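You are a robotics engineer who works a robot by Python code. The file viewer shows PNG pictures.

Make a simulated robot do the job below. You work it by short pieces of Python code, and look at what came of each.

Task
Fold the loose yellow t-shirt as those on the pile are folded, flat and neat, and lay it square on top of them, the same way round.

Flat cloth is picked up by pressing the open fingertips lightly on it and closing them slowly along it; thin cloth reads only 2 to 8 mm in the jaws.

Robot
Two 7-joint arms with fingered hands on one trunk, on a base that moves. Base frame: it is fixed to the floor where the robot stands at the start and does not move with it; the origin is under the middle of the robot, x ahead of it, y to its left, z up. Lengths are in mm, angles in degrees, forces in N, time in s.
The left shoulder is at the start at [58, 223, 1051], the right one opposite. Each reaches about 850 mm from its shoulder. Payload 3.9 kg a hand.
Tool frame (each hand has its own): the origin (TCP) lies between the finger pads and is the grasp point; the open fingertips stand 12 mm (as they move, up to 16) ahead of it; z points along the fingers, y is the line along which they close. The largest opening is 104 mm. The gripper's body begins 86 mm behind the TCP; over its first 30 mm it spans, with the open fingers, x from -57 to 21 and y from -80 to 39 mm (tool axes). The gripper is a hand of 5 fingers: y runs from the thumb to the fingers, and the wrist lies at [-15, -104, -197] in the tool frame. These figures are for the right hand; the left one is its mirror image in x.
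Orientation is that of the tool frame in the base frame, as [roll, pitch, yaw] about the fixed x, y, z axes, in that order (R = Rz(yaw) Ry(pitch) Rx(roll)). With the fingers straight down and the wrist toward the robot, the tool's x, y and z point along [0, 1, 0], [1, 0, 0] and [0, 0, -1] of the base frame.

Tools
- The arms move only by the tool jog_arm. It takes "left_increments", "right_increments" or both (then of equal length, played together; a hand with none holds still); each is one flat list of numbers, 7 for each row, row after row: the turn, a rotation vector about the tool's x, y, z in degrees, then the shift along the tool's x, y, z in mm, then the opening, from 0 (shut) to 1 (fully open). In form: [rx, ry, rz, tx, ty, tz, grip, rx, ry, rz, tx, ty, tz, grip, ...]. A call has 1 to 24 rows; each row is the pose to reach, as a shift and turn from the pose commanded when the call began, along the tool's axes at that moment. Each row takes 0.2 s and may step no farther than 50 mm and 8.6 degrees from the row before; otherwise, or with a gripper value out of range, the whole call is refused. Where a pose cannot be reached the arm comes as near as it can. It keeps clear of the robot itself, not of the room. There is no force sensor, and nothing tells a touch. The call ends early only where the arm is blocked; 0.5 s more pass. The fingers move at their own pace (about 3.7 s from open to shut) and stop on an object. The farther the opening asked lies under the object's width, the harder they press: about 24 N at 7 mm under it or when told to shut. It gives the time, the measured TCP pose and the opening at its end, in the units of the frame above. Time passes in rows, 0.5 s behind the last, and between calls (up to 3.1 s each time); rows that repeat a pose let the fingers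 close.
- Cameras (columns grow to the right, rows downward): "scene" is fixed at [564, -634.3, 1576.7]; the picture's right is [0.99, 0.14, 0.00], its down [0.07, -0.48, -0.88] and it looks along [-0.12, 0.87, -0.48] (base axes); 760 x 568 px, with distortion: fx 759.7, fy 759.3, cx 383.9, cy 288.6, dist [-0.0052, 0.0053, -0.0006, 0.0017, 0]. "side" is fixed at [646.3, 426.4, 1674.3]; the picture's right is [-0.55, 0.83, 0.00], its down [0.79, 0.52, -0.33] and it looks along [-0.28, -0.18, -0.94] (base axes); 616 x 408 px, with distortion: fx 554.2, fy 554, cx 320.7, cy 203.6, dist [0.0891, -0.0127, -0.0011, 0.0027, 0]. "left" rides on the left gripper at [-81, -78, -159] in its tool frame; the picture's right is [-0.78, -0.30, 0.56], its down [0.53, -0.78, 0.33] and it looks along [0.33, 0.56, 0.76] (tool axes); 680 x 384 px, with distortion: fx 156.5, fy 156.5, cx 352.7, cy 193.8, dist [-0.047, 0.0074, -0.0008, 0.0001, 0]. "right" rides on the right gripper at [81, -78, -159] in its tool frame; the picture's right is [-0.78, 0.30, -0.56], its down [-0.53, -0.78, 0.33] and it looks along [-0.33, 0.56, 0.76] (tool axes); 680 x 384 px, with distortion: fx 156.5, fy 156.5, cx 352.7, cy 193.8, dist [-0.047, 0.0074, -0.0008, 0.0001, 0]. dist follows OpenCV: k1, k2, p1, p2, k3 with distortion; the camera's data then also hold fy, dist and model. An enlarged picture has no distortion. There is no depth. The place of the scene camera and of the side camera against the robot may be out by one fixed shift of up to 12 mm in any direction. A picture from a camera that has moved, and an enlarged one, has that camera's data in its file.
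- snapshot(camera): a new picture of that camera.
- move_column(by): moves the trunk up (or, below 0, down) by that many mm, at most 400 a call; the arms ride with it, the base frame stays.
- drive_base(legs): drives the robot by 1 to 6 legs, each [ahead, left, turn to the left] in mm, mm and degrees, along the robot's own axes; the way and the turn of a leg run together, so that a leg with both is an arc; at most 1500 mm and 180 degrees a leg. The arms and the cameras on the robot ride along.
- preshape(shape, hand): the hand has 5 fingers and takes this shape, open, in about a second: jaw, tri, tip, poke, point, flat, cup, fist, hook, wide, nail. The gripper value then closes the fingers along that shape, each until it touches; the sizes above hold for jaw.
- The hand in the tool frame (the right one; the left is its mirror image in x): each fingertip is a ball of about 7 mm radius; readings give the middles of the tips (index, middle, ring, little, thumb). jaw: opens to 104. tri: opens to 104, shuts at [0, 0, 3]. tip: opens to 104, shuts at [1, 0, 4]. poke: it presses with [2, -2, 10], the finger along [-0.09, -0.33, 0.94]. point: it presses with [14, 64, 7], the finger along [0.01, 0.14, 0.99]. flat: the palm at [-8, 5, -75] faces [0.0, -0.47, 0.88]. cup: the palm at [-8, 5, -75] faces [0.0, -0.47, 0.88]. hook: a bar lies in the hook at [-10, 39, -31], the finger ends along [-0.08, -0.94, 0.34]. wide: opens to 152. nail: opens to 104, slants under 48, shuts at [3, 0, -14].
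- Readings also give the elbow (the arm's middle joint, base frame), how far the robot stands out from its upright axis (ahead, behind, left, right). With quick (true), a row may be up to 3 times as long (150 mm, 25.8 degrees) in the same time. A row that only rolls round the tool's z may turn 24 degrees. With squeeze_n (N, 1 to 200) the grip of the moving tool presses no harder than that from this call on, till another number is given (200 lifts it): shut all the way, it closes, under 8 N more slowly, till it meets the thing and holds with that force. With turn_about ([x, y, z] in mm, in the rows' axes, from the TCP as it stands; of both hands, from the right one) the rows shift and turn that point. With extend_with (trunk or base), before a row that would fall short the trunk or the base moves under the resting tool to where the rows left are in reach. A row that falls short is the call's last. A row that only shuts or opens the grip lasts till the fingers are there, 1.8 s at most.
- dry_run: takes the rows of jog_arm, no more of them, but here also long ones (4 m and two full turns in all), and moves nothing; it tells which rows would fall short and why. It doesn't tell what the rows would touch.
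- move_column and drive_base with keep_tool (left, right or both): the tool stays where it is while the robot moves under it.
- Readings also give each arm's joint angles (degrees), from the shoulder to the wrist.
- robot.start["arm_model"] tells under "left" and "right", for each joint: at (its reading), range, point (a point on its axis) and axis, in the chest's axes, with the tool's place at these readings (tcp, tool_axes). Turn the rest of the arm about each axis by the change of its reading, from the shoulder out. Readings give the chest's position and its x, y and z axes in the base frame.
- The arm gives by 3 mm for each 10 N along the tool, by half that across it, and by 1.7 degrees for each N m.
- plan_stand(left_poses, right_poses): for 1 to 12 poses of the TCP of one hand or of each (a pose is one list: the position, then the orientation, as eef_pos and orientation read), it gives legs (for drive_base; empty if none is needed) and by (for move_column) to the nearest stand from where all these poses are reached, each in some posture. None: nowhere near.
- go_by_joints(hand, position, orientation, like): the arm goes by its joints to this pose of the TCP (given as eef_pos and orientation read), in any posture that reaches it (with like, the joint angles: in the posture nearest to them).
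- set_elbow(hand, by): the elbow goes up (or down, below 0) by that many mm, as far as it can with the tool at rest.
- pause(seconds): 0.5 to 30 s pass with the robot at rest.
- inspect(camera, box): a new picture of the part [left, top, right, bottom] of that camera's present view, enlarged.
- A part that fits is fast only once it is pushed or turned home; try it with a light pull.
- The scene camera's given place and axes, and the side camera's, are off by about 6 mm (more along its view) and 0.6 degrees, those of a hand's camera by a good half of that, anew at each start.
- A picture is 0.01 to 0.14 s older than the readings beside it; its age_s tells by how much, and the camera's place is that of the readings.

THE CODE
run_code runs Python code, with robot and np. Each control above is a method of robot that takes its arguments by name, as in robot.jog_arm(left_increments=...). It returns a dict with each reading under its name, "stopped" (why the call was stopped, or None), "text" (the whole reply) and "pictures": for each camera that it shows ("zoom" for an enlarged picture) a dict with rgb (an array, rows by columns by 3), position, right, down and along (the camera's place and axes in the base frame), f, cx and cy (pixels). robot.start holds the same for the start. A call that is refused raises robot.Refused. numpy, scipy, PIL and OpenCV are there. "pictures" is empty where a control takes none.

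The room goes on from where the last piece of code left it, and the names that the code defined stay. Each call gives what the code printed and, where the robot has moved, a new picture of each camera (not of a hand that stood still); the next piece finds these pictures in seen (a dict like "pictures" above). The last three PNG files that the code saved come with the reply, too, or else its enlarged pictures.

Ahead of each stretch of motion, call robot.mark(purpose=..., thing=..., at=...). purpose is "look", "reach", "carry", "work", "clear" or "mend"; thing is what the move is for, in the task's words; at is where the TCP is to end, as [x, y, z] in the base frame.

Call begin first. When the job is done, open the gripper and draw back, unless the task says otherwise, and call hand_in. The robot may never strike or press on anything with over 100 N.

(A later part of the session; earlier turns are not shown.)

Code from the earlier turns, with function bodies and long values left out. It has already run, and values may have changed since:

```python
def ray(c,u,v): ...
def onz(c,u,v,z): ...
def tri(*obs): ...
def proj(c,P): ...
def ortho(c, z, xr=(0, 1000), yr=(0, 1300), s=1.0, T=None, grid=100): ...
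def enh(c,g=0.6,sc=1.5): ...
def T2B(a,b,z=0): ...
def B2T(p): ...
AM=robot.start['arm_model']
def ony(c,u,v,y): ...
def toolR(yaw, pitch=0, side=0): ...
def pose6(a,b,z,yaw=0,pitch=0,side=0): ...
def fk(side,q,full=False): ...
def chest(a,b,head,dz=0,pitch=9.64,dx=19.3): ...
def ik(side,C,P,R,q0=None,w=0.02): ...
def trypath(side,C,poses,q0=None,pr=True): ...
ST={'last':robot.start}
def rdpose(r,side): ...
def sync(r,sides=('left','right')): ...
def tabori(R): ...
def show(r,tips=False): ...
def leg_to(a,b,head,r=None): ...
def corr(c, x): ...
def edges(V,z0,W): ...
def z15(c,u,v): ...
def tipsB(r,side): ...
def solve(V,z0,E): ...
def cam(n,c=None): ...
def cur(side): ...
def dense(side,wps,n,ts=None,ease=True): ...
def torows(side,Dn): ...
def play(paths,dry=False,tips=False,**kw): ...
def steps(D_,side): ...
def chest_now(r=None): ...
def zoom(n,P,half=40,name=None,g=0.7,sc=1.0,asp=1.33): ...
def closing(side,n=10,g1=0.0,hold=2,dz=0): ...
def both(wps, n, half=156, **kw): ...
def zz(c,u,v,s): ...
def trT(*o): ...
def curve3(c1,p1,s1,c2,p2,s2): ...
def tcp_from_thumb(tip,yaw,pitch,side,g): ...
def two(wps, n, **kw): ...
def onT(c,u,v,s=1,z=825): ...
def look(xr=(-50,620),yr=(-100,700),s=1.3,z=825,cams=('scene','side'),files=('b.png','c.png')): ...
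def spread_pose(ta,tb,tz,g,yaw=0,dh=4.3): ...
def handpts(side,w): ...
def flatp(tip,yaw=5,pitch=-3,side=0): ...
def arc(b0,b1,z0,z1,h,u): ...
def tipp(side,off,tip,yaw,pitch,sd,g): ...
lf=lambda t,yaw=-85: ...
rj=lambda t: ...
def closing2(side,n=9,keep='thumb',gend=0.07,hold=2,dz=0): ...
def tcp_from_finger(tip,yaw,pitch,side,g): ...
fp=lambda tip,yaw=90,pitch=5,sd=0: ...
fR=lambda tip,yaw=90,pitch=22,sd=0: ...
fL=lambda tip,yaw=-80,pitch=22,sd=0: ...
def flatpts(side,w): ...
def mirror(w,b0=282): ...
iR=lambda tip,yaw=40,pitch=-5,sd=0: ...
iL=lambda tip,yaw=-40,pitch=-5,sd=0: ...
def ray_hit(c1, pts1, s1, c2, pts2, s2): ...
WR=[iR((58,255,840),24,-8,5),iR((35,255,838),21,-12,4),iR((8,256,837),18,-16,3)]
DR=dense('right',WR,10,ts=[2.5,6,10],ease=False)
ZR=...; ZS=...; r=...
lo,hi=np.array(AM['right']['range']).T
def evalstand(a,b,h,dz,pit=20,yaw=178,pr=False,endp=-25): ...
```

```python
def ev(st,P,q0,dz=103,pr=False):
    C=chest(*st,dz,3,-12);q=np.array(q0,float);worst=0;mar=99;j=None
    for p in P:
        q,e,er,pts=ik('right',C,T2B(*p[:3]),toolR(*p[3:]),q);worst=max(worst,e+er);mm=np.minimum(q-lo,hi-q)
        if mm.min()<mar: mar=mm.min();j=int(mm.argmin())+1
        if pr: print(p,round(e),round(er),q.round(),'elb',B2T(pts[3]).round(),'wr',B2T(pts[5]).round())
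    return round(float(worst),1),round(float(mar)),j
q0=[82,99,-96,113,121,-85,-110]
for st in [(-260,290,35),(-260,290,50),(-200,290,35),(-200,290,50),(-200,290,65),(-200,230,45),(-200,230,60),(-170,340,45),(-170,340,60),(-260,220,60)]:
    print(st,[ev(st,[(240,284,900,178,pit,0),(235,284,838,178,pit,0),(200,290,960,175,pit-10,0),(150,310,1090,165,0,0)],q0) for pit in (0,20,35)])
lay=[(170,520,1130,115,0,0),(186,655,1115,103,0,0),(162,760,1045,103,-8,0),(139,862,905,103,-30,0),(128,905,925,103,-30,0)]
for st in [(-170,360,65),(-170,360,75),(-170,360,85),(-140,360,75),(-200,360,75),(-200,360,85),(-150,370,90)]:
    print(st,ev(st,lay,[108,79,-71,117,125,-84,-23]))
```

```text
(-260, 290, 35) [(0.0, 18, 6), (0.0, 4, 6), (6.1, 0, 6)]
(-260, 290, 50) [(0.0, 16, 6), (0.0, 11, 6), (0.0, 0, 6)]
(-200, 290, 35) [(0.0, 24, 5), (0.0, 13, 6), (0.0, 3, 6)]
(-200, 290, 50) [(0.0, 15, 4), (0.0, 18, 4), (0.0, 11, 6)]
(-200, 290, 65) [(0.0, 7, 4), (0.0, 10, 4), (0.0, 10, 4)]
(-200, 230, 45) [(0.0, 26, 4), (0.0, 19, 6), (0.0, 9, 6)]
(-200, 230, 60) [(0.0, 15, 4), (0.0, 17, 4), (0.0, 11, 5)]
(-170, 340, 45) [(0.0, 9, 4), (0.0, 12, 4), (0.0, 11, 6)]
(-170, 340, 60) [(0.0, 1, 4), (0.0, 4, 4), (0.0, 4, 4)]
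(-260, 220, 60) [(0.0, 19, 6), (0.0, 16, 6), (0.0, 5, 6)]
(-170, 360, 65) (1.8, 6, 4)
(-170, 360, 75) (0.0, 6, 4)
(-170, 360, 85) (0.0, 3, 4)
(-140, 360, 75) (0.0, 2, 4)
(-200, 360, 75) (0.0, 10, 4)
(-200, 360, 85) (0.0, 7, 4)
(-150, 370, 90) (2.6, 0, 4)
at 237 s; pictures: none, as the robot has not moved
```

```python
R0=cur('right');L0=cur('left')
WR=[(-40,225,885,26,-15,2,0.9),(10,120,915,75,-8,0,0.6),(40,5,910,138,8,0,0.45)]
WL=[(168,300,875,-88,0,0,1),(70,450,960,-50,5,0,1),(-50,591,1000,-15,12,0,1)]
n=21;ts=[3,11,21]
DR=dense('right',WR,n,ts=ts,ease=False);DL=dense('left',WL,n,ts=ts,ease=False);print(steps(DL,'left'),steps(DR,'right'))
C=chest_now();r=ST['last']
trypath('right',C,[tuple(float(x) for x in np.round(w[:6])) for w in DR[::2]],np.array(r['right_joint angles']))
trypath('left',C,[tuple(float(x) for x in np.round(w[:6])) for w in DL[::4]],np.array(r['left_joint angles']))
r=play({'left':DL,'right':DR},dry=True)
```

```text
(np.float64(30.8), np.float64(6.0)) (np.float64(18.3), np.float64(7.1))
right (-43.0, 232.0, 868.0, 20.0, -16.0, 3.0) err 0 0 [ 78.  34. -94. 140.  52. -87.  87.] elb [ -15. -104. 1086.] wr [ -78.  192. 1085.]
right (-40.0, 225.0, 885.0, 26.0, -15.0, 2.0) err 0 0 [ 81.  36. -93. 141.  55. -85.  80.] elb [ -18. -114. 1101.] wr [ -75.  183. 1102.]
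right (-32.0, 209.0, 896.0, 35.0, -14.0, 1.0) err 0 0 [ 84.  42. -93. 141.  58. -80.  67.] elb [ -32. -138. 1116.] wr [ -65.  163. 1112.]
right (-17.0, 181.0, 906.0, 48.0, -12.0, 1.0) err 0 0 [ 86.  51. -91. 140.  65. -70.  45.] elb [ -69. -179. 1128.] wr [ -44.  123. 1120.]
right (-2.0, 149.0, 912.0, 62.0, -10.0, 0.0) err 0 0 [ 86.  60. -90. 137.  75. -62.  17.] elb [-107. -209. 1135.] wr [ -21.   81. 1124.]
right (10.0, 120.0, 915.0, 75.0, -8.0, 0.0) err 0 0 [ 85.  66. -88. 132.  89. -60. -10.] elb [-135. -226. 1137.] wr [   5.   43. 1125.]
right (18.0, 96.0, 915.0, 87.0, -6.0, 0.0) err 0 0 [ 84.  68. -87. 126. 101. -61. -34.] elb [-150. -233. 1135.] wr [  29.   12. 1122.]
right (25.0, 72.0, 915.0, 100.0, -3.0, 0.0) err 0 0 [ 82.  69. -84. 119. 112. -67. -57.] elb [-155. -235. 1132.] wr [  56.  -18. 1117.]
right (32.0, 49.0, 914.0, 113.0, 1.0, 0.0) err 0 0 [ 80.  68. -83. 110. 120. -76. -77.] elb [-149. -232. 1127.] wr [  88.  -44. 1109.]
right (37.0, 27.0, 912.0, 125.0, 4.0, 0.0) err 0 0 [ 79.  65. -83. 102. 124. -86. -91.] elb [-137. -225. 1123.] wr [ 117.  -61. 1102.]
right (40.0, 5.0, 910.0, 138.0, 8.0, 0.0) err 0 0 [  79.   62.  -83.   94.  126.  -98. -105.] elb [-119. -214. 1118.] wr [ 147.  -71. 1091.]
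left (170.0, 297.0, 852.0, -90.0, 0.0, 0.0) err 0 0 [  87.   27. -101.   84.  113.  -46.  -45.] elb [  14.  639. 1126.] wr [ 185.  402. 1049.]
left (156.0, 320.0, 899.0, -82.0, 1.0, 0.0) err 0 0 [  94.   34. -103.   95.  109.  -43.  -31.] elb [  -4.  678. 1161.] wr [ 156.  429. 1094.]
left (99.0, 409.0, 944.0, -60.0, 3.0, 0.0) err 0 0 [ 100.   58. -103.  122.   86.  -42.    6.] elb [ -94.  776. 1178.] wr [  55.  516. 1136.]
left (46.0, 482.0, 972.0, -42.0, 6.0, 0.0) err 0 0 [ 103.   79. -101.  139.   74.  -47.   25.] elb [-205.  828. 1169.] wr [ -37.  577. 1157.]
left (-2.0, 540.0, 991.0, -27.0, 9.0, 0.0) err 15 5 [ 114.   98. -106.  144.   81.  -53.   22.] elb [-309.  838. 1145.] wr [ -87.  633. 1174.]
left (-50.0, 591.0, 1000.0, -15.0, 12.0, 0.0) err 30 10 [ 134.  122. -112.  144.   90.  -69.    8.] elb [-399.  799. 1050.] wr [-145.  696. 1178.]
left hand would fall short: row 15, 16, 17, 18, 19, 20, 21 (row 15: joint 4 at its end (1 is at the shoulder); short by 10.0 mm and 2.0 degrees; the last pose is in reach with the trunk moved by -200.0 mm; with extend_with the robot looks for a place from which the rows are in reach)
left fingertips at the last pose, as now bent (base frame): [[171.0, 592.0, 1011.0], [169.0, 609.0, 1009.0], [167.0, 626.0, 1012.0], [158.0, 640.0, 1029.0], [58.0, 586.0, 986.0]]
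right fingertips at the last pose, as now bent (base frame): [[348.0, 89.0, 913.0], [352.0, 106.0, 913.0], [357.0, 122.0, 917.0], [368.0, 134.0, 936.0], [457.0, 53.0, 899.0]]
at 239 s; pictures: scene, left, side
```

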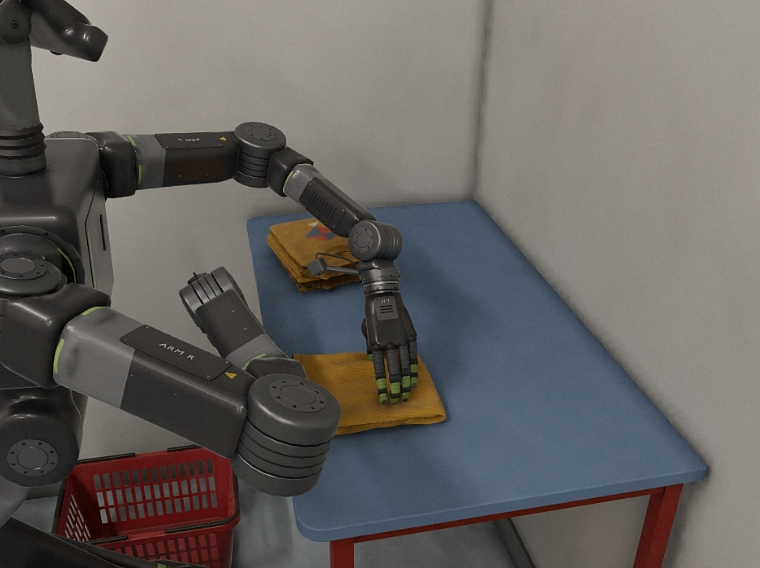

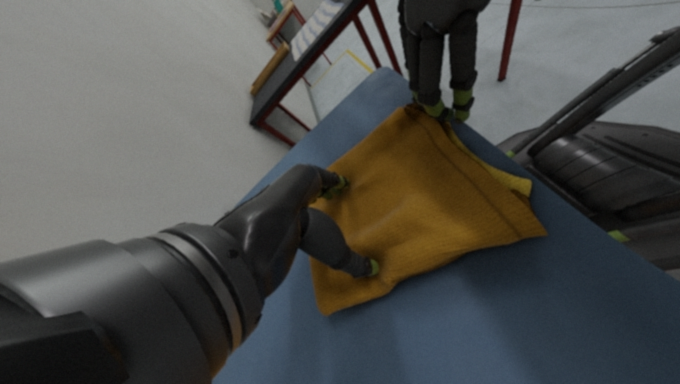

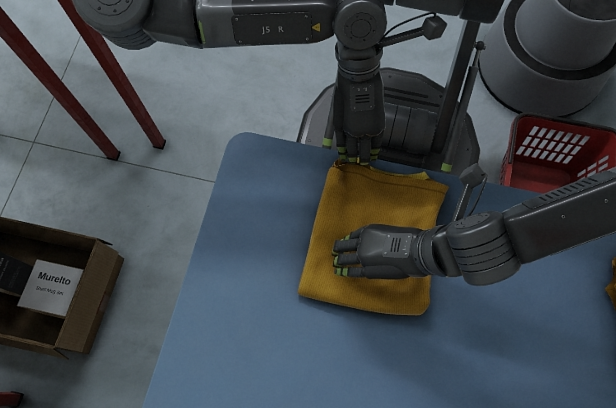

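```python
WL=[(168,300,875,-88,0,0,1),(115,410,930,-60,3,0,1),(60,520,950,-35,5,0,1)]
DL=dense('left',WL,n,ts=ts,ease=False)
r=play({'left':DL,'right':DR},dry=True)
if 'every row' in r['text']:
    robot.mark(purpose='reach',thing='fold edge of the folded yellow t-shirt',at=[float(x) for x in T2B(246,284,836)])
    r=play({'left':DL,'right':DR})
    PK=look(xr=(-50,330),yr=(130,450),s=2.5,z=840,cams=('side',),files=('a.png',))
    ZS1=zoom('scene',T2B(150,290,840),58,'b.png',sc=1.3);ZD1=zoom('side',T2B(140,285,840),88,'c.png',sc=1.3)
```

```text
every row is in reach
left fingertips at the last pose, as now bent (base frame): [[296.0, 544.0, 953.0], [300.0, 560.0, 951.0], [304.0, 577.0, 955.0], [303.0, 592.0, 973.0], [187.0, 577.0, 943.0]]
right fingertips at the last pose, as now bent (base frame): [[348.0, 89.0, 913.0], [352.0, 106.0, 913.0], [357.0, 122.0, 917.0], [368.0, 134.0, 936.0], [457.0, 53.0, 899.0]]
t 245.3 stopped None base [-310.  291.] -0.1 chest [-326.  290. 1159.] pitch 3.0
  left [ 58.5 522.  950.7] [-35.2   4.9   0.2] w 102.8 dev [-2.1  1.3  0.7] q [ 111.   82. -113.  137.   70.  -46.   27.] elb [-225.  835. 1169.]
  right [ 40.4   5.9 909.7] [137.9   8.   -0.3] w 46.8 dev [ 0.1  1.  -0.3] q [  83.   62.  -88.   94.  128.  -96. -106.] elb [-118. -213. 1128.]
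at 245 s; pictures: scene, right, left, side, a.png, b.png, c.png
```

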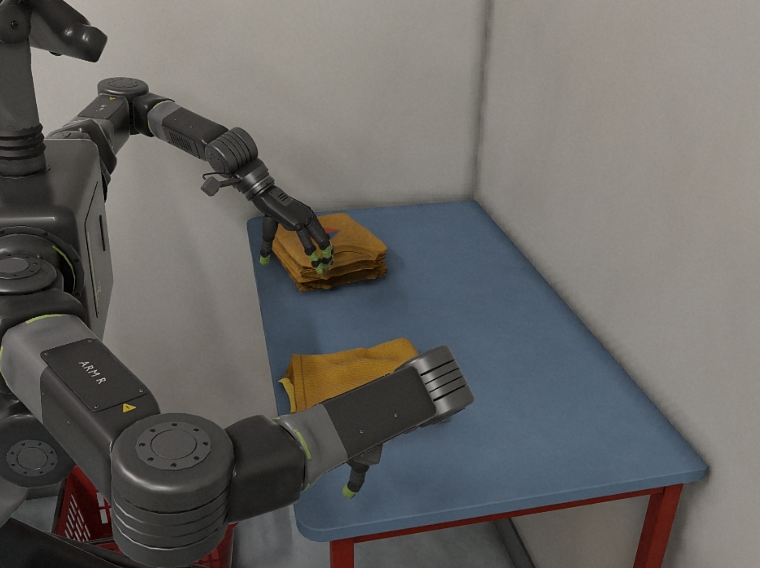

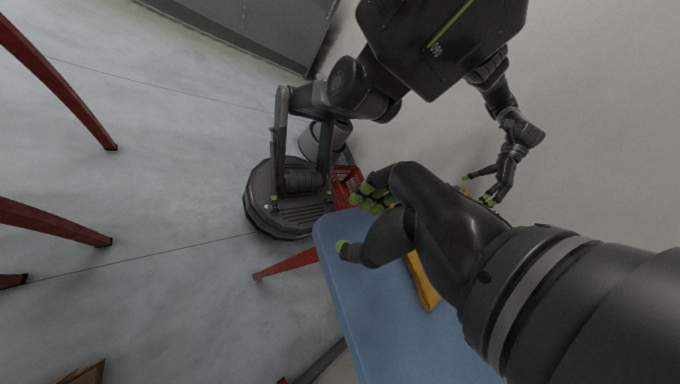

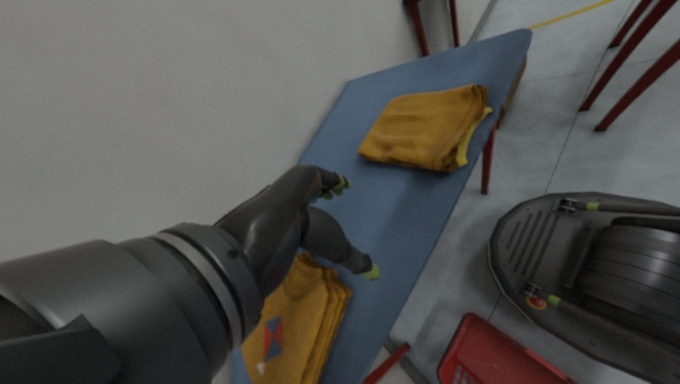

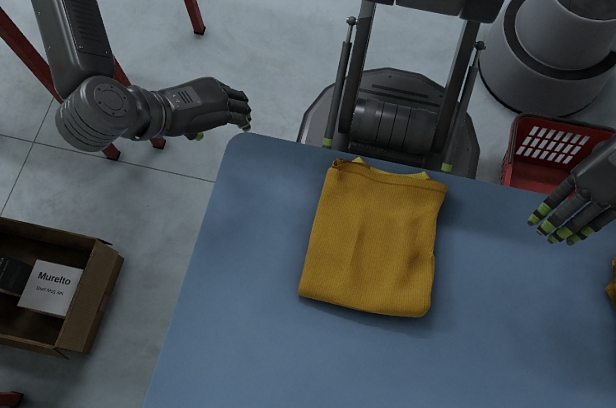

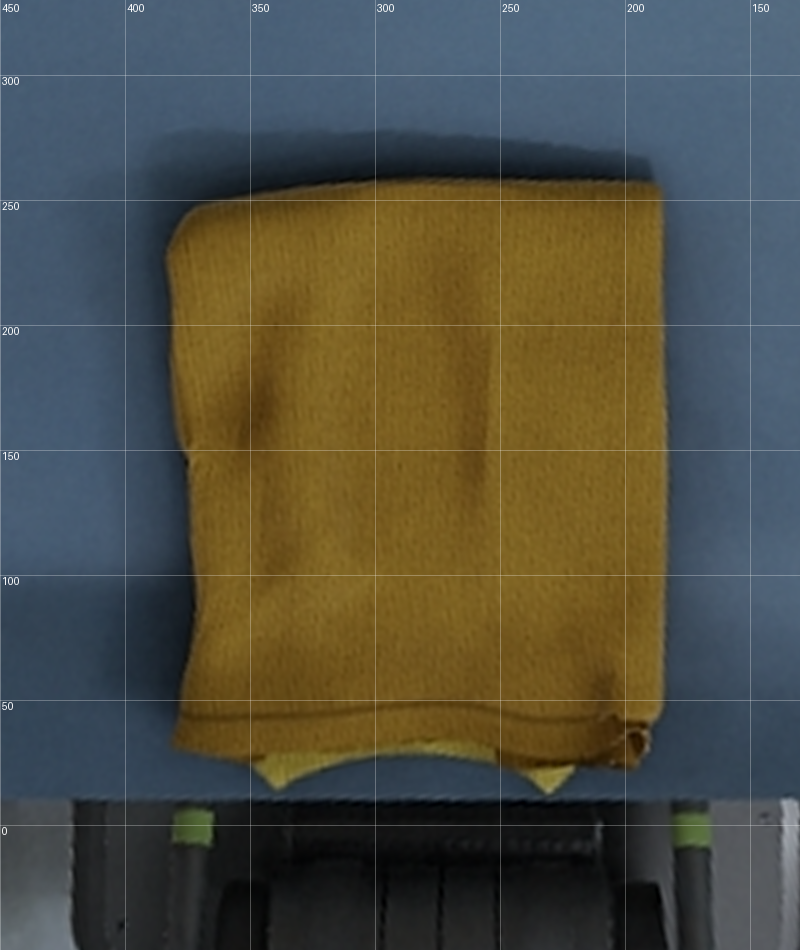

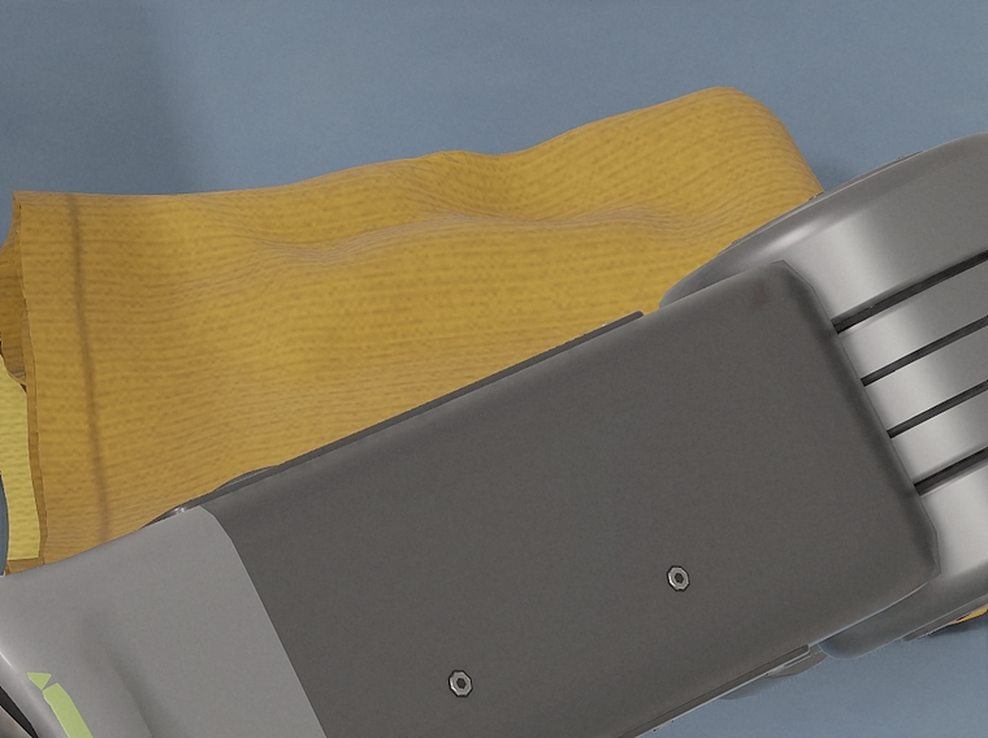

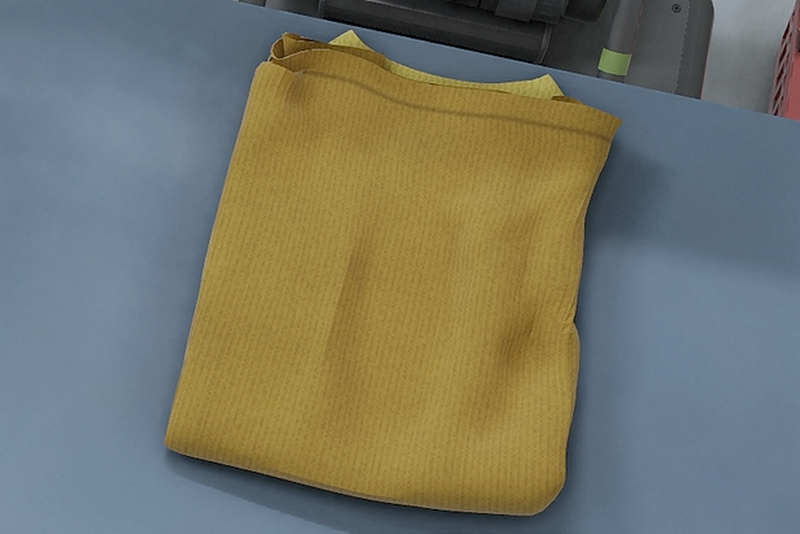

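```python
ZL1=zoom('left',T2B(150,320,840),55,'a.png',sc=1.5)
for nm,P in {'fold top L 860':(228,380,860),'fold top L 850':(228,380,850),'table':(228,380,822),'hemL':(37,381,850)}.items():
    print(nm,np.round(proj(ZL1,T2B(*P))[0]*1.5),np.round(proj(ZS1,T2B(*P))[0]*1.3),np.round(proj(ZD1,T2B(*P))[0]*1.3))
print(trT(zz(ZS1,715,88,1.3),zz(ZD1,564,470,1.3)))
```

```text
fold top L 860 [296. 365.] [708.  89.] [564. 472.]
fold top L 850 [307. 377.] [708. 119.] [561. 475.]
table [336. 407.] [705. 203.] [550. 484.]
hemL [698. 453.] [ 17. 196.] [622. 121.]
(array([228.5, 379. , 861.3]), [1.1, 1.1])
at 245 s; pictures: a.png
```

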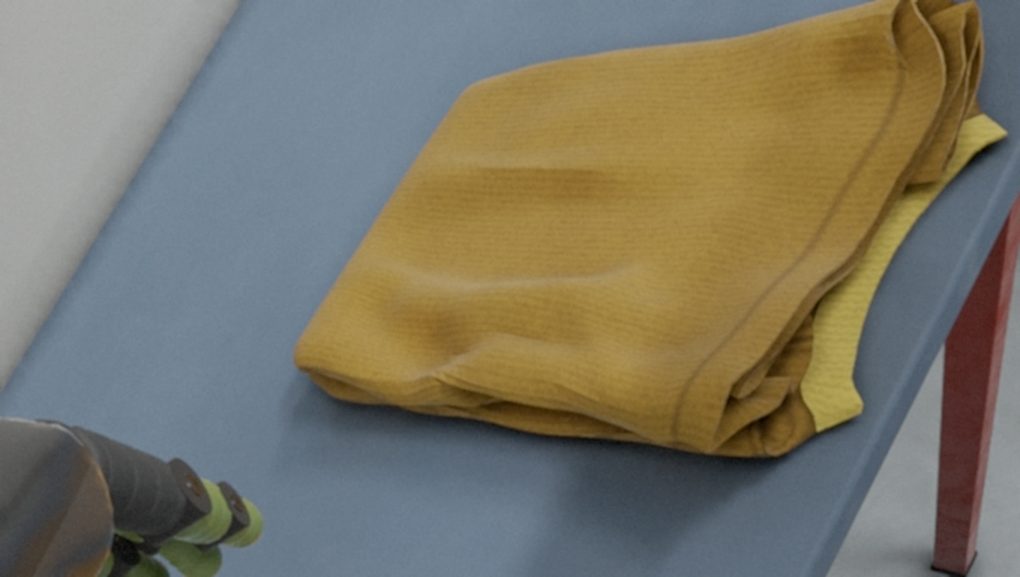

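```python
leg=leg_to(-198,278,40);print(leg)
r=robot.drive_base(legs=[leg]);sync(r);show(r)
ZR=zoom('right',T2B(245,285,838),80,'a.png',sc=1.4);ZS=zoom('scene',T2B(220,285,845),50,'b.png',sc=1.3);ZD=zoom('side',T2B(220,285,845),70,'c.png',sc=1.3)
```

```text
[103.39581807971705, -51.59645711724907, 40.1]
t 247.7 stopped None base [-199.  279.] 40.1 chest [-211.  267. 1159.] pitch 2.9
  left [-66.7 693.  950.5] [5.  4.8 0.2] w 102.8 dev [0. 0. 0.] q [ 111.   82. -113.  137.   70.  -46.   27.] elb [-485.  749. 1169.]
  right [252.6 286.5 910.1] [178.    7.9  -0.2] w 46.8 dev [0. 0. 0.] q [  83.   62.  -88.   94.  128.  -96. -106.] elb [ 273.   16. 1129.]
at 248 s; pictures: scene, right, left, side, a.png, b.png, c.png
```

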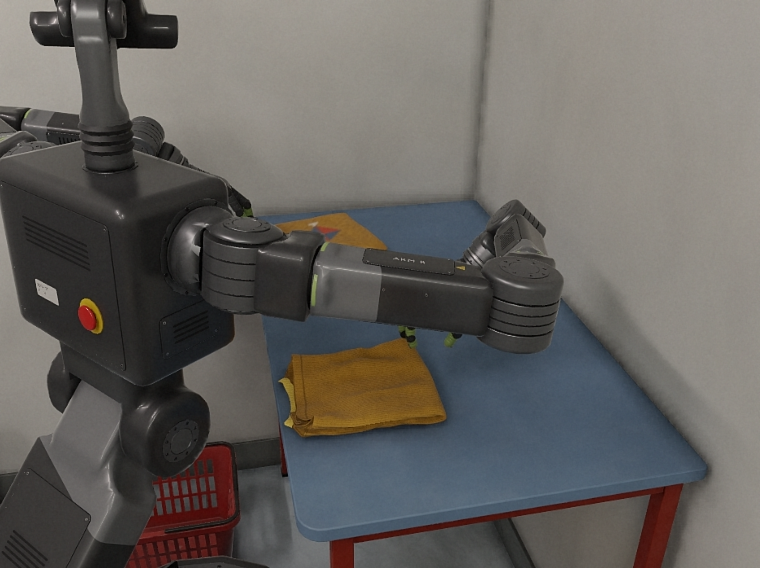

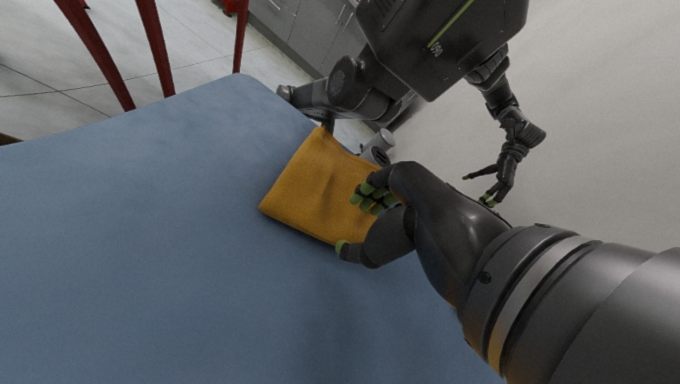

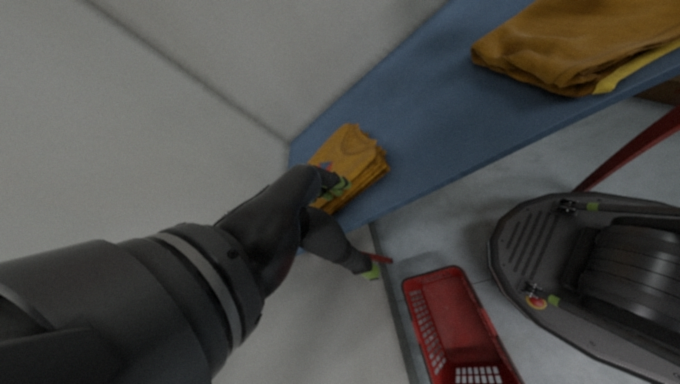

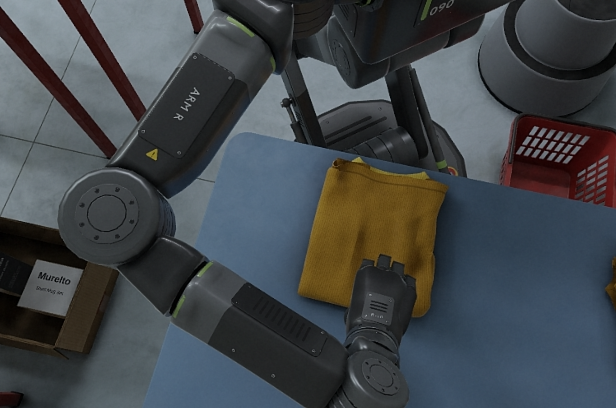

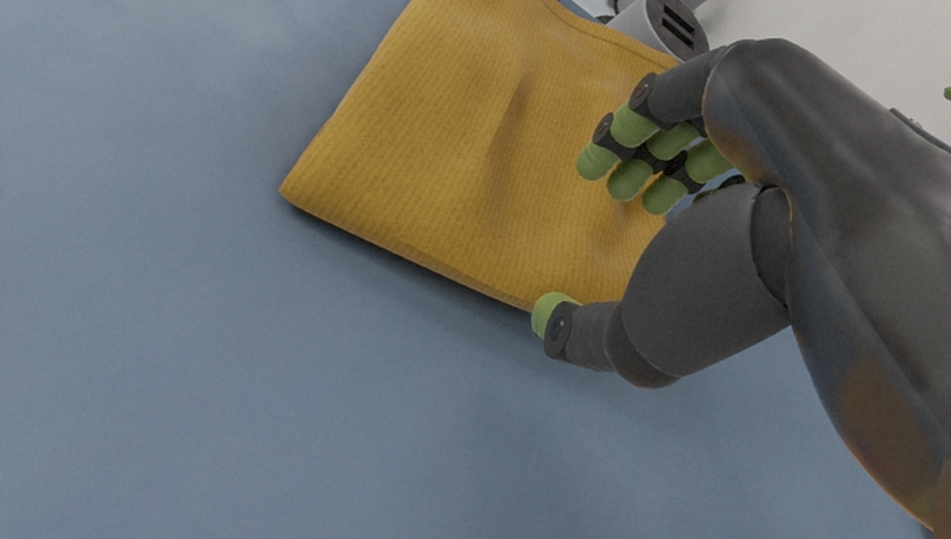

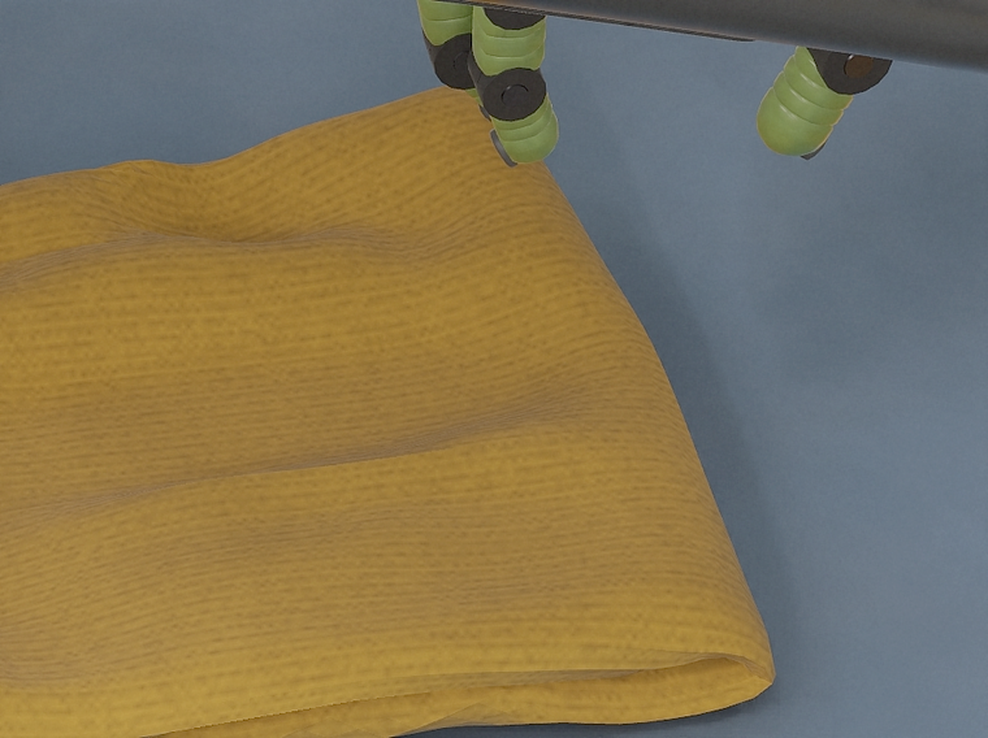

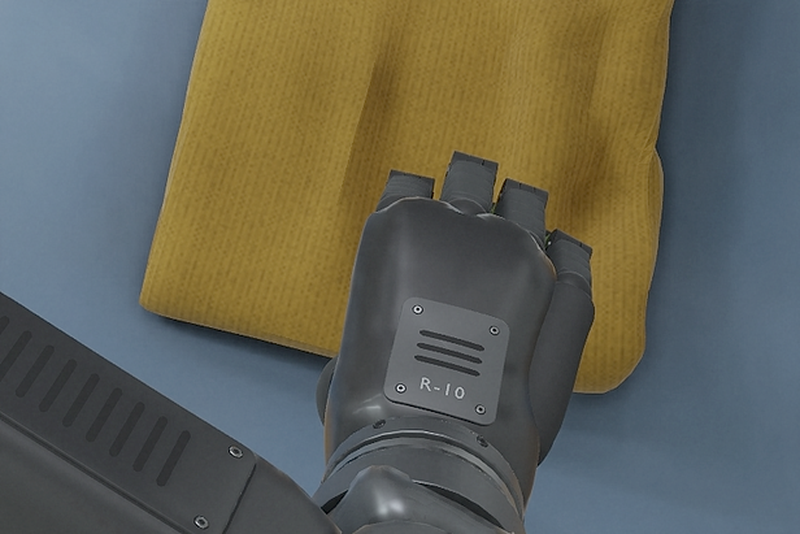

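```python
def line_at_b(c,pts,s,b0,z0=838):
    # silhouette polyline -> the ray that crosses b=b0 near height z0, as a line in (a,z)
    P=np.array([onT(c,*p,s,z0) for p in pts]);i=np.argsort(P[:,1]);a=np.polyval(np.polyfit(P[:,1],P[:,0],1),b0)
    C=B2T(c['position']);d=np.array([a-C[0],z0-C[2]]);nrm=np.array([-d[1],d[0]])/np.linalg.norm(d);nrm*=np.sign(nrm[0]);return nrm,nrm@[a,z0],P
A=[];B=[]
for c,pts,s in [(ZS,[(645,335),(668,385),(690,445),(712,510)],1.3),(ZD1,[(280,490),(340,501),(400,508),(450,512)],1.3),(ZR,[(420,265),(470,288),(528,312)],1.4)]:
    nrm,d,P=line_at_b(c,pts,s,283);print(nrm.round(2),round(d,1),P[:,:2].tolist());A.append([*nrm,1]);B.append(d)
print(np.linalg.solve(A,B))
```

```text
[0.92 0.39] 562.2 [[258.4, 302.3], [258.2, 282.4], [256.8, 259.5], [255.0, 235.6]]
[ 0.99 -0.16] 127.3 [[264.3, 247.5], [262.9, 277.6], [259.5, 307.2], [255.8, 331.6]]
[ 0.93 -0.38] -75.6 [[260.2, 256.1], [260.0, 281.5], [258.5, 313.6]]
[296.29390834 836.02824426 -34.73889063]
at 248 s; pictures: none, as the robot has not moved
```

```python
w=tcp_from_thumb((274,281,829.3),180,11,0,0.385);print(np.round(w,1),handpts('right',w))
h=list(w);h[2]+=28;h[0]+=2
DR=dense('right',[h,w],8,ts=[0.55,1])
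r=play({'right':DR},dry=True)
if 'every row' in r['text']:
    r=play({'right':DR},tips=True)
    ZR=zoom('right',T2B(250,281,838),50,'a.png',sc=1.4);ZS=zoom('scene',T2B(245,281,840),32,'b.png',sc=1.3)
```

```text
[2.476e+02 2.810e+02 8.375e+02 1.800e+02 1.100e+01 0.000e+00 4.000e-01] {'index': array([220., 275., 839.]), 'middle': array([220., 292., 839.]), 'ring': array([221., 309., 843.]), 'little': array([221., 324., 855.]), 'thumb': array([274., 281., 829.]), 'midDIP': array([208., 292., 855.]), 'litPIP': array([215., 329., 879.]), 'midPIP': array([207., 292., 884.]), 'thumbIP': array([287., 281., 847.]), 'thumbMP': array([301., 281., 878.]), 'cam': array([354., 200., 979.]), 'wrist': array([ 387.,  296., 1011.])}
every row is in reach
right fingertips at the last pose, as now bent (base frame): [[474.0, 389.0, 839.0], [468.0, 405.0, 839.0], [462.0, 419.0, 842.0], [456.0, 435.0, 855.0], [529.0, 416.0, 828.0]]
t 249.6 stopped None base [-199.  279.] 40.0 chest [-211.  268. 1159.] pitch 3.0
  left [-66.3 693.3 950.3] [5.  4.8 0.2] w 102.8 dev [ 0.3  0.5 -0.2] q [ 111.   82. -113.  137.   70.  -46.   27.] elb [-485.  749. 1169.]
    tips [[-5.4, 59.3, 2.7], [11.2, 58.3, 3.8], [28.6, 58.7, 0.3], [42.9, 56.0, -17.9], [-0.2, -59.5, 2.4]]
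  right [248.4 281.3 837.8] [ 1.798e+02  1.080e+01 -1.000e-01] w 40.9 dev [0.7 0.6 0.3] q [  74.   59.  -90.   88.  125.  -93. -115.] elb [ 272.   28. 1098.]
    tips [[5.8, 26.5, 3.9], [-10.1, 26.5, 3.8], [-27.7, 27.3, 0.6], [-42.9, 30.6, -11.6], [-0.8, -28.2, 3.6]]
at 250 s; pictures: scene, right, side, a.png, b.png
```

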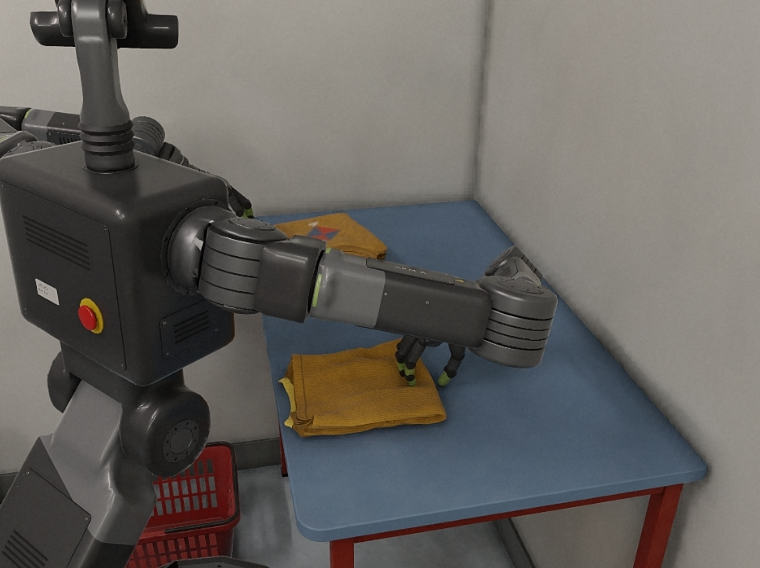

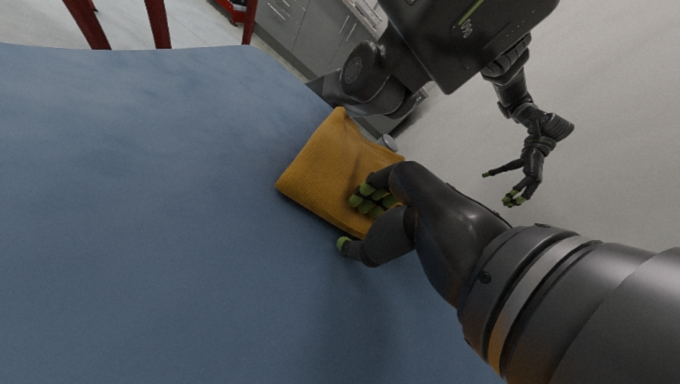

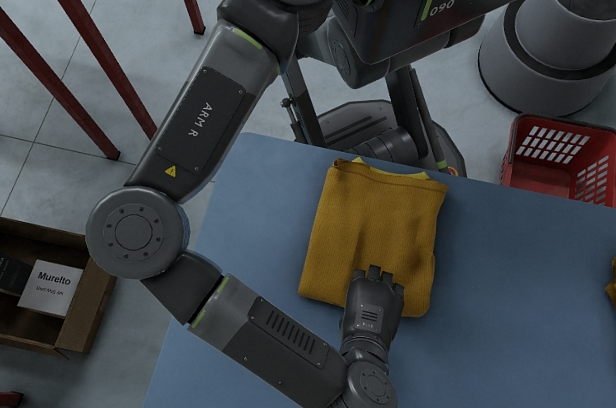

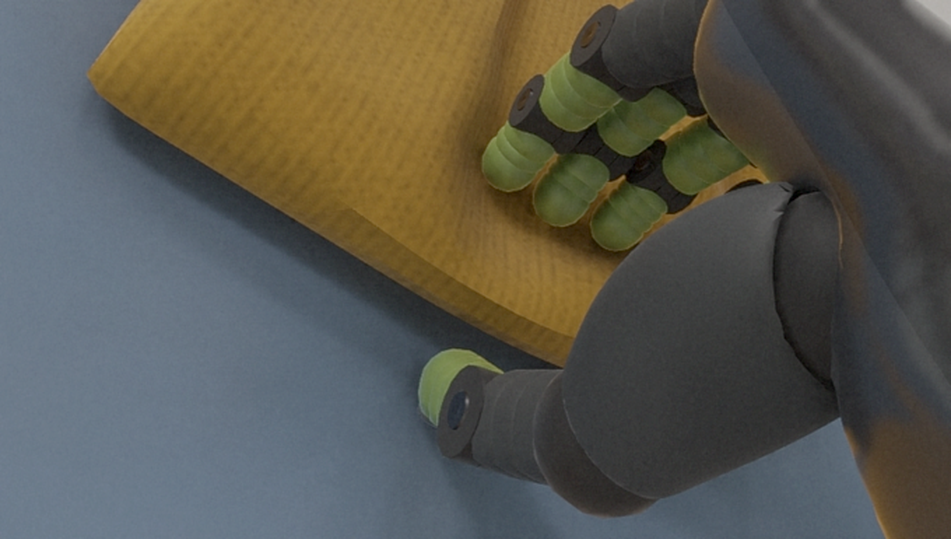

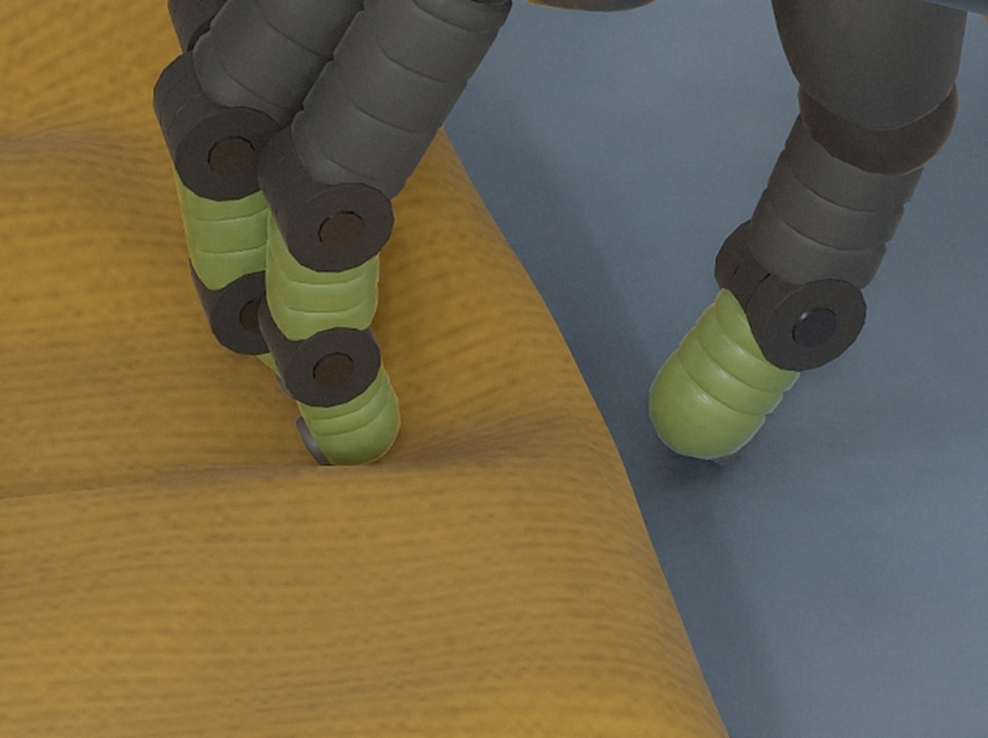

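```python
D=[];n=10
for k in range(1,n+1):
    g=0.385*(1-k/n);ge=max(g,0.08);G=ge*52+7.5;zf=839-2.5*min(k/3,1)
    p=np.degrees(np.arcsin((zf+0.8-829.6)/(2*G)))
    w=tcp_from_finger((220.5,281,zf),180,p,0,ge);w[6]=g;D.append(w)
D=np.array(D+[D[-1]]*2);print(D.round(1)[[0,4,9]],steps(D,'right'))
r=play({'right':D},tips=True,squeeze_n=12)
ZR=zoom('right',T2B(240,281,838),50,'a.png',sc=1.4);ZS=zoom('scene',T2B(235,281,840),32,'b.png',sc=1.3);ZD=zoom('side',T2B(150,285,840),88,'c.png',sc=1.3)
```

```text
[[2.463e+02 2.810e+02 8.371e+02 1.800e+02 1.060e+01 0.000e+00 3.000e-01]
 [2.384e+02 2.810e+02 8.363e+02 1.800e+02 1.270e+01 0.000e+00 2.000e-01]
 [2.327e+02 2.810e+02 8.361e+02 1.800e+02 1.930e+01 0.000e+00 0.000e+00]] (np.float64(2.0), np.float64(2.7))
t 252.6 stopped None base [-199.  279.] 40.0 chest [-211.  267. 1159.] pitch 2.9
  left [-66.4 693.3 950.3] [5.  4.8 0.2] w 102.8 dev [ 0.2  0.4 -0.2] q [ 111.   82. -113.  137.   70.  -46.   27.] elb [-485.  749. 1169.]
    tips [[-5.4, 59.3, 2.7], [11.2, 58.3, 3.8], [28.6, 58.7, 0.3], [42.9, 56.0, -17.9], [-0.2, -59.5, 2.4]]
  right [233.1 281.6 836.2] [180.   19.2  -0.2] w 10.9 dev [0.1 0.7 0.1] q [  72.   57.  -90.   84.  132.  -96. -118.] elb [ 273.   38. 1089.]
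    tips [[6.4, 11.2, 3.3], [-11.1, 10.6, 3.4], [-26.8, 7.1, -0.6], [-42.7, 9.1, -11.9], [-0.2, -4.9, 0.6]]
at 253 s; pictures: scene, right, side, a.png, b.png, c.png
```

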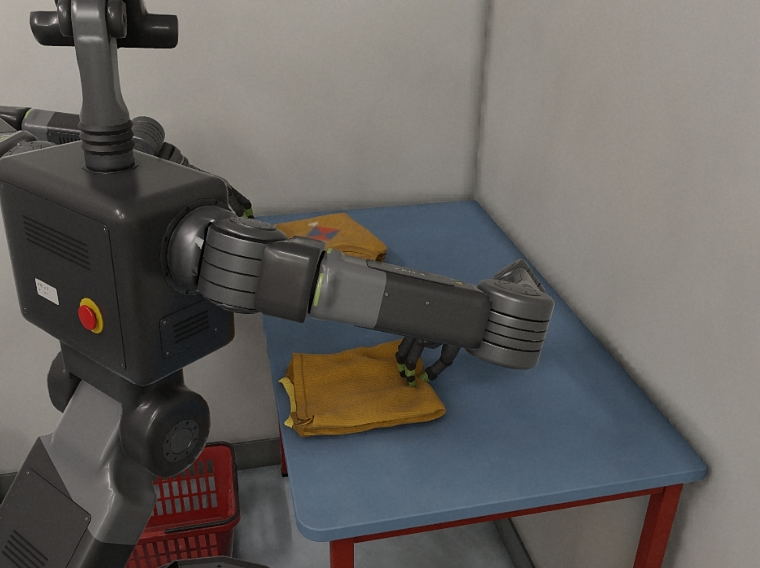

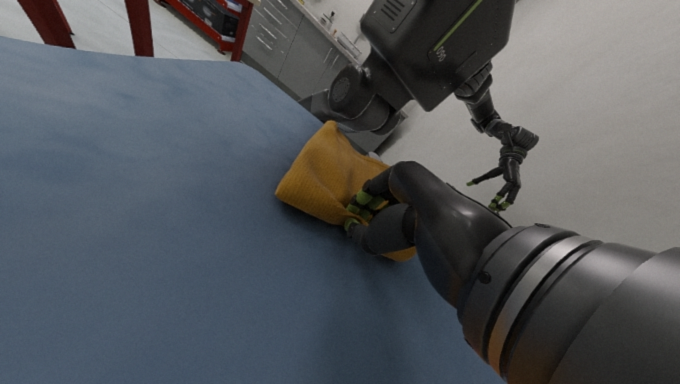

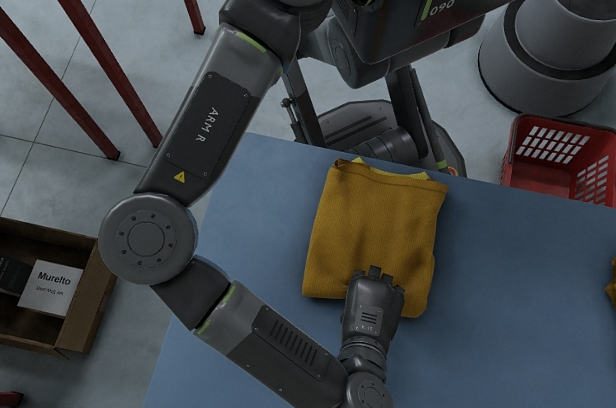

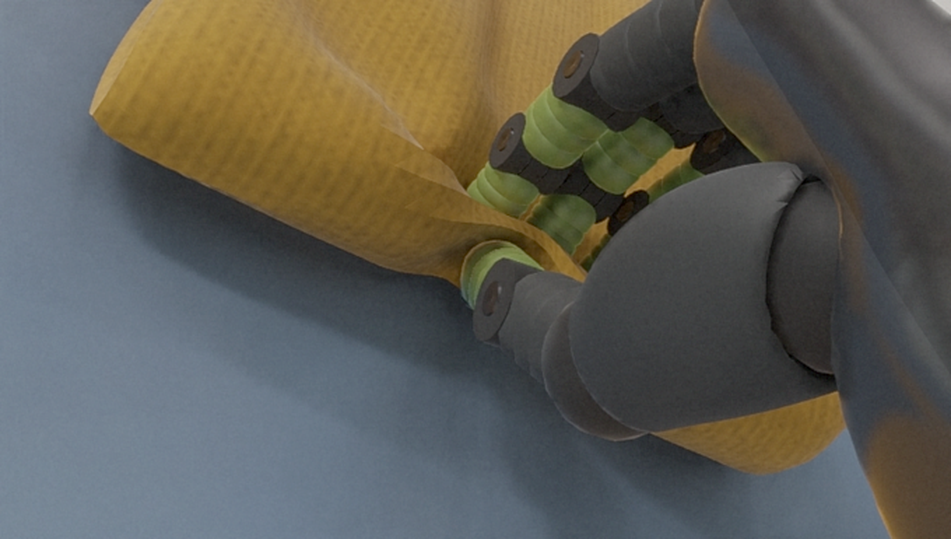

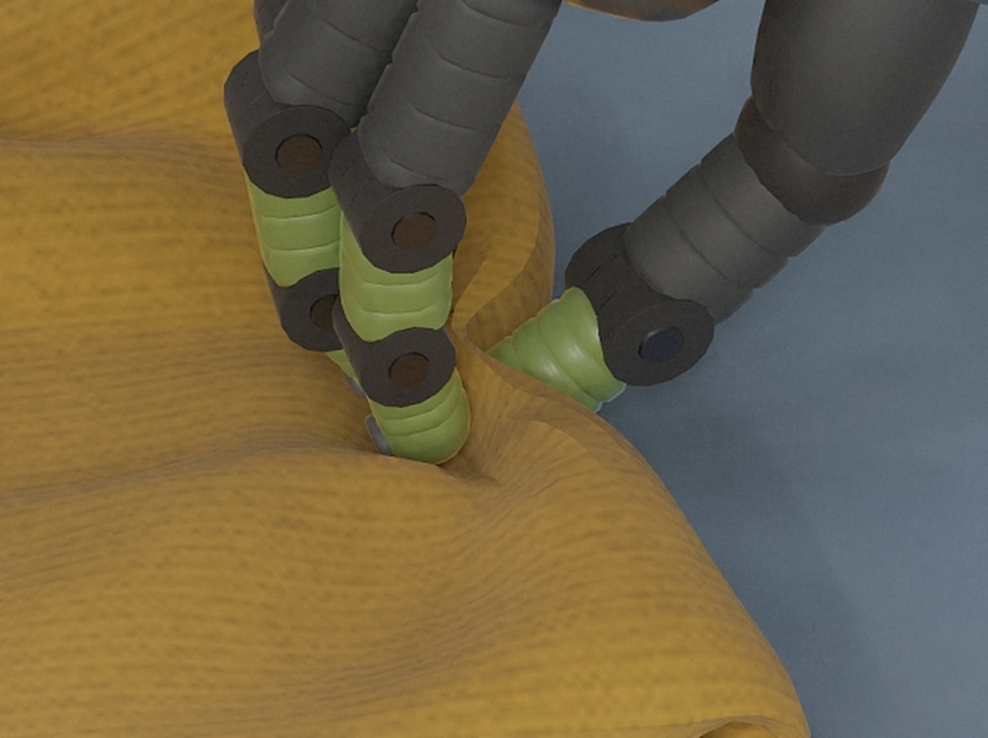

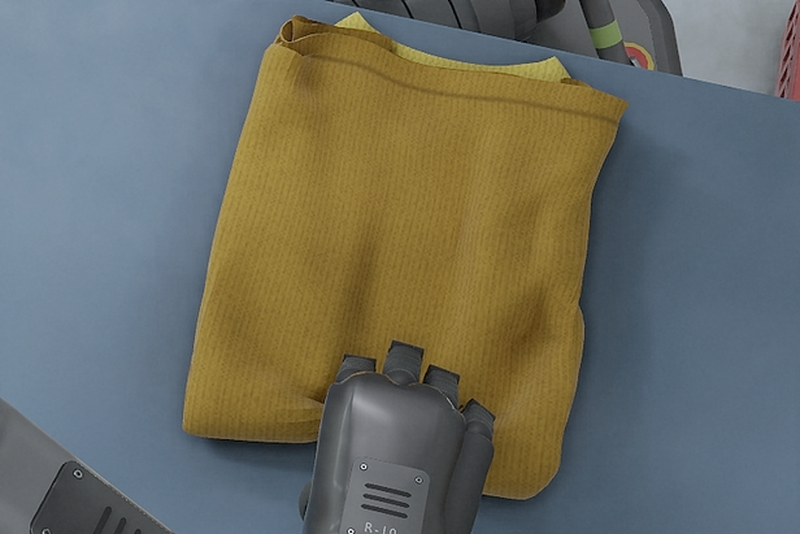

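```python
robot.mark(purpose='carry',thing='folded yellow t-shirt',at=[float(x) for x in T2B(139,862,905)])
DR=dense('right',[(232,281,875,180,18,0,0),(215,282,965,179,12,0,0)],8,ts=[0.33,1])
r=play({'right':DR},dry=True)
if 'every row' in r['text']:
    r=play({'right':DR},tips=True)
    ZR=zoom('right',T2B(200,281,930),95,'a.png',sc=1.4);ZS=zoom('scene',T2B(150,281,890),70,'b.png',sc=1.3);ZL=zoom('left',T2B(150,285,900),70,'c.png',sc=1.3)
```

```text
every row is in reach
right fingertips at the last pose, as now bent (base frame): [[461.0, 385.0, 964.0], [455.0, 401.0, 964.0], [453.0, 418.0, 966.0], [449.0, 433.0, 978.0], [474.0, 396.0, 963.0]]
t 254.8 stopped None base [-199.  279.] 40.0 chest [-211.  267. 1160.] pitch 2.9
  left [-66.4 693.1 950.3] [5.  4.8 0.2] w 102.8 dev [ 0.3  0.3 -0.2] q [ 110.   82. -113.  137.   70.  -46.   27.] elb [-485.  749. 1170.]
    tips [[-5.4, 59.3, 2.7], [11.2, 58.3, 3.8], [28.6, 58.7, 0.3], [42.9, 56.0, -17.9], [-0.2, -59.5, 2.4]]
  right [215.  281.5 964.8] [1.788e+02 1.200e+01 1.000e-01] w 8.1 dev [ 0.2 -0.4 -0.2] q [ 86.  65. -85. 101. 135. -99. -98.] elb [ 268.    4. 1141.]
    tips [[6.4, 11.2, 3.3], [-12.1, 9.6, 4.8], [-27.2, 6.5, 0.9], [-42.0, 6.8, -11.8], [-0.5, -4.9, 0.9]]
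at 255 s; pictures: scene, right, side, a.png, b.png, c.png
```

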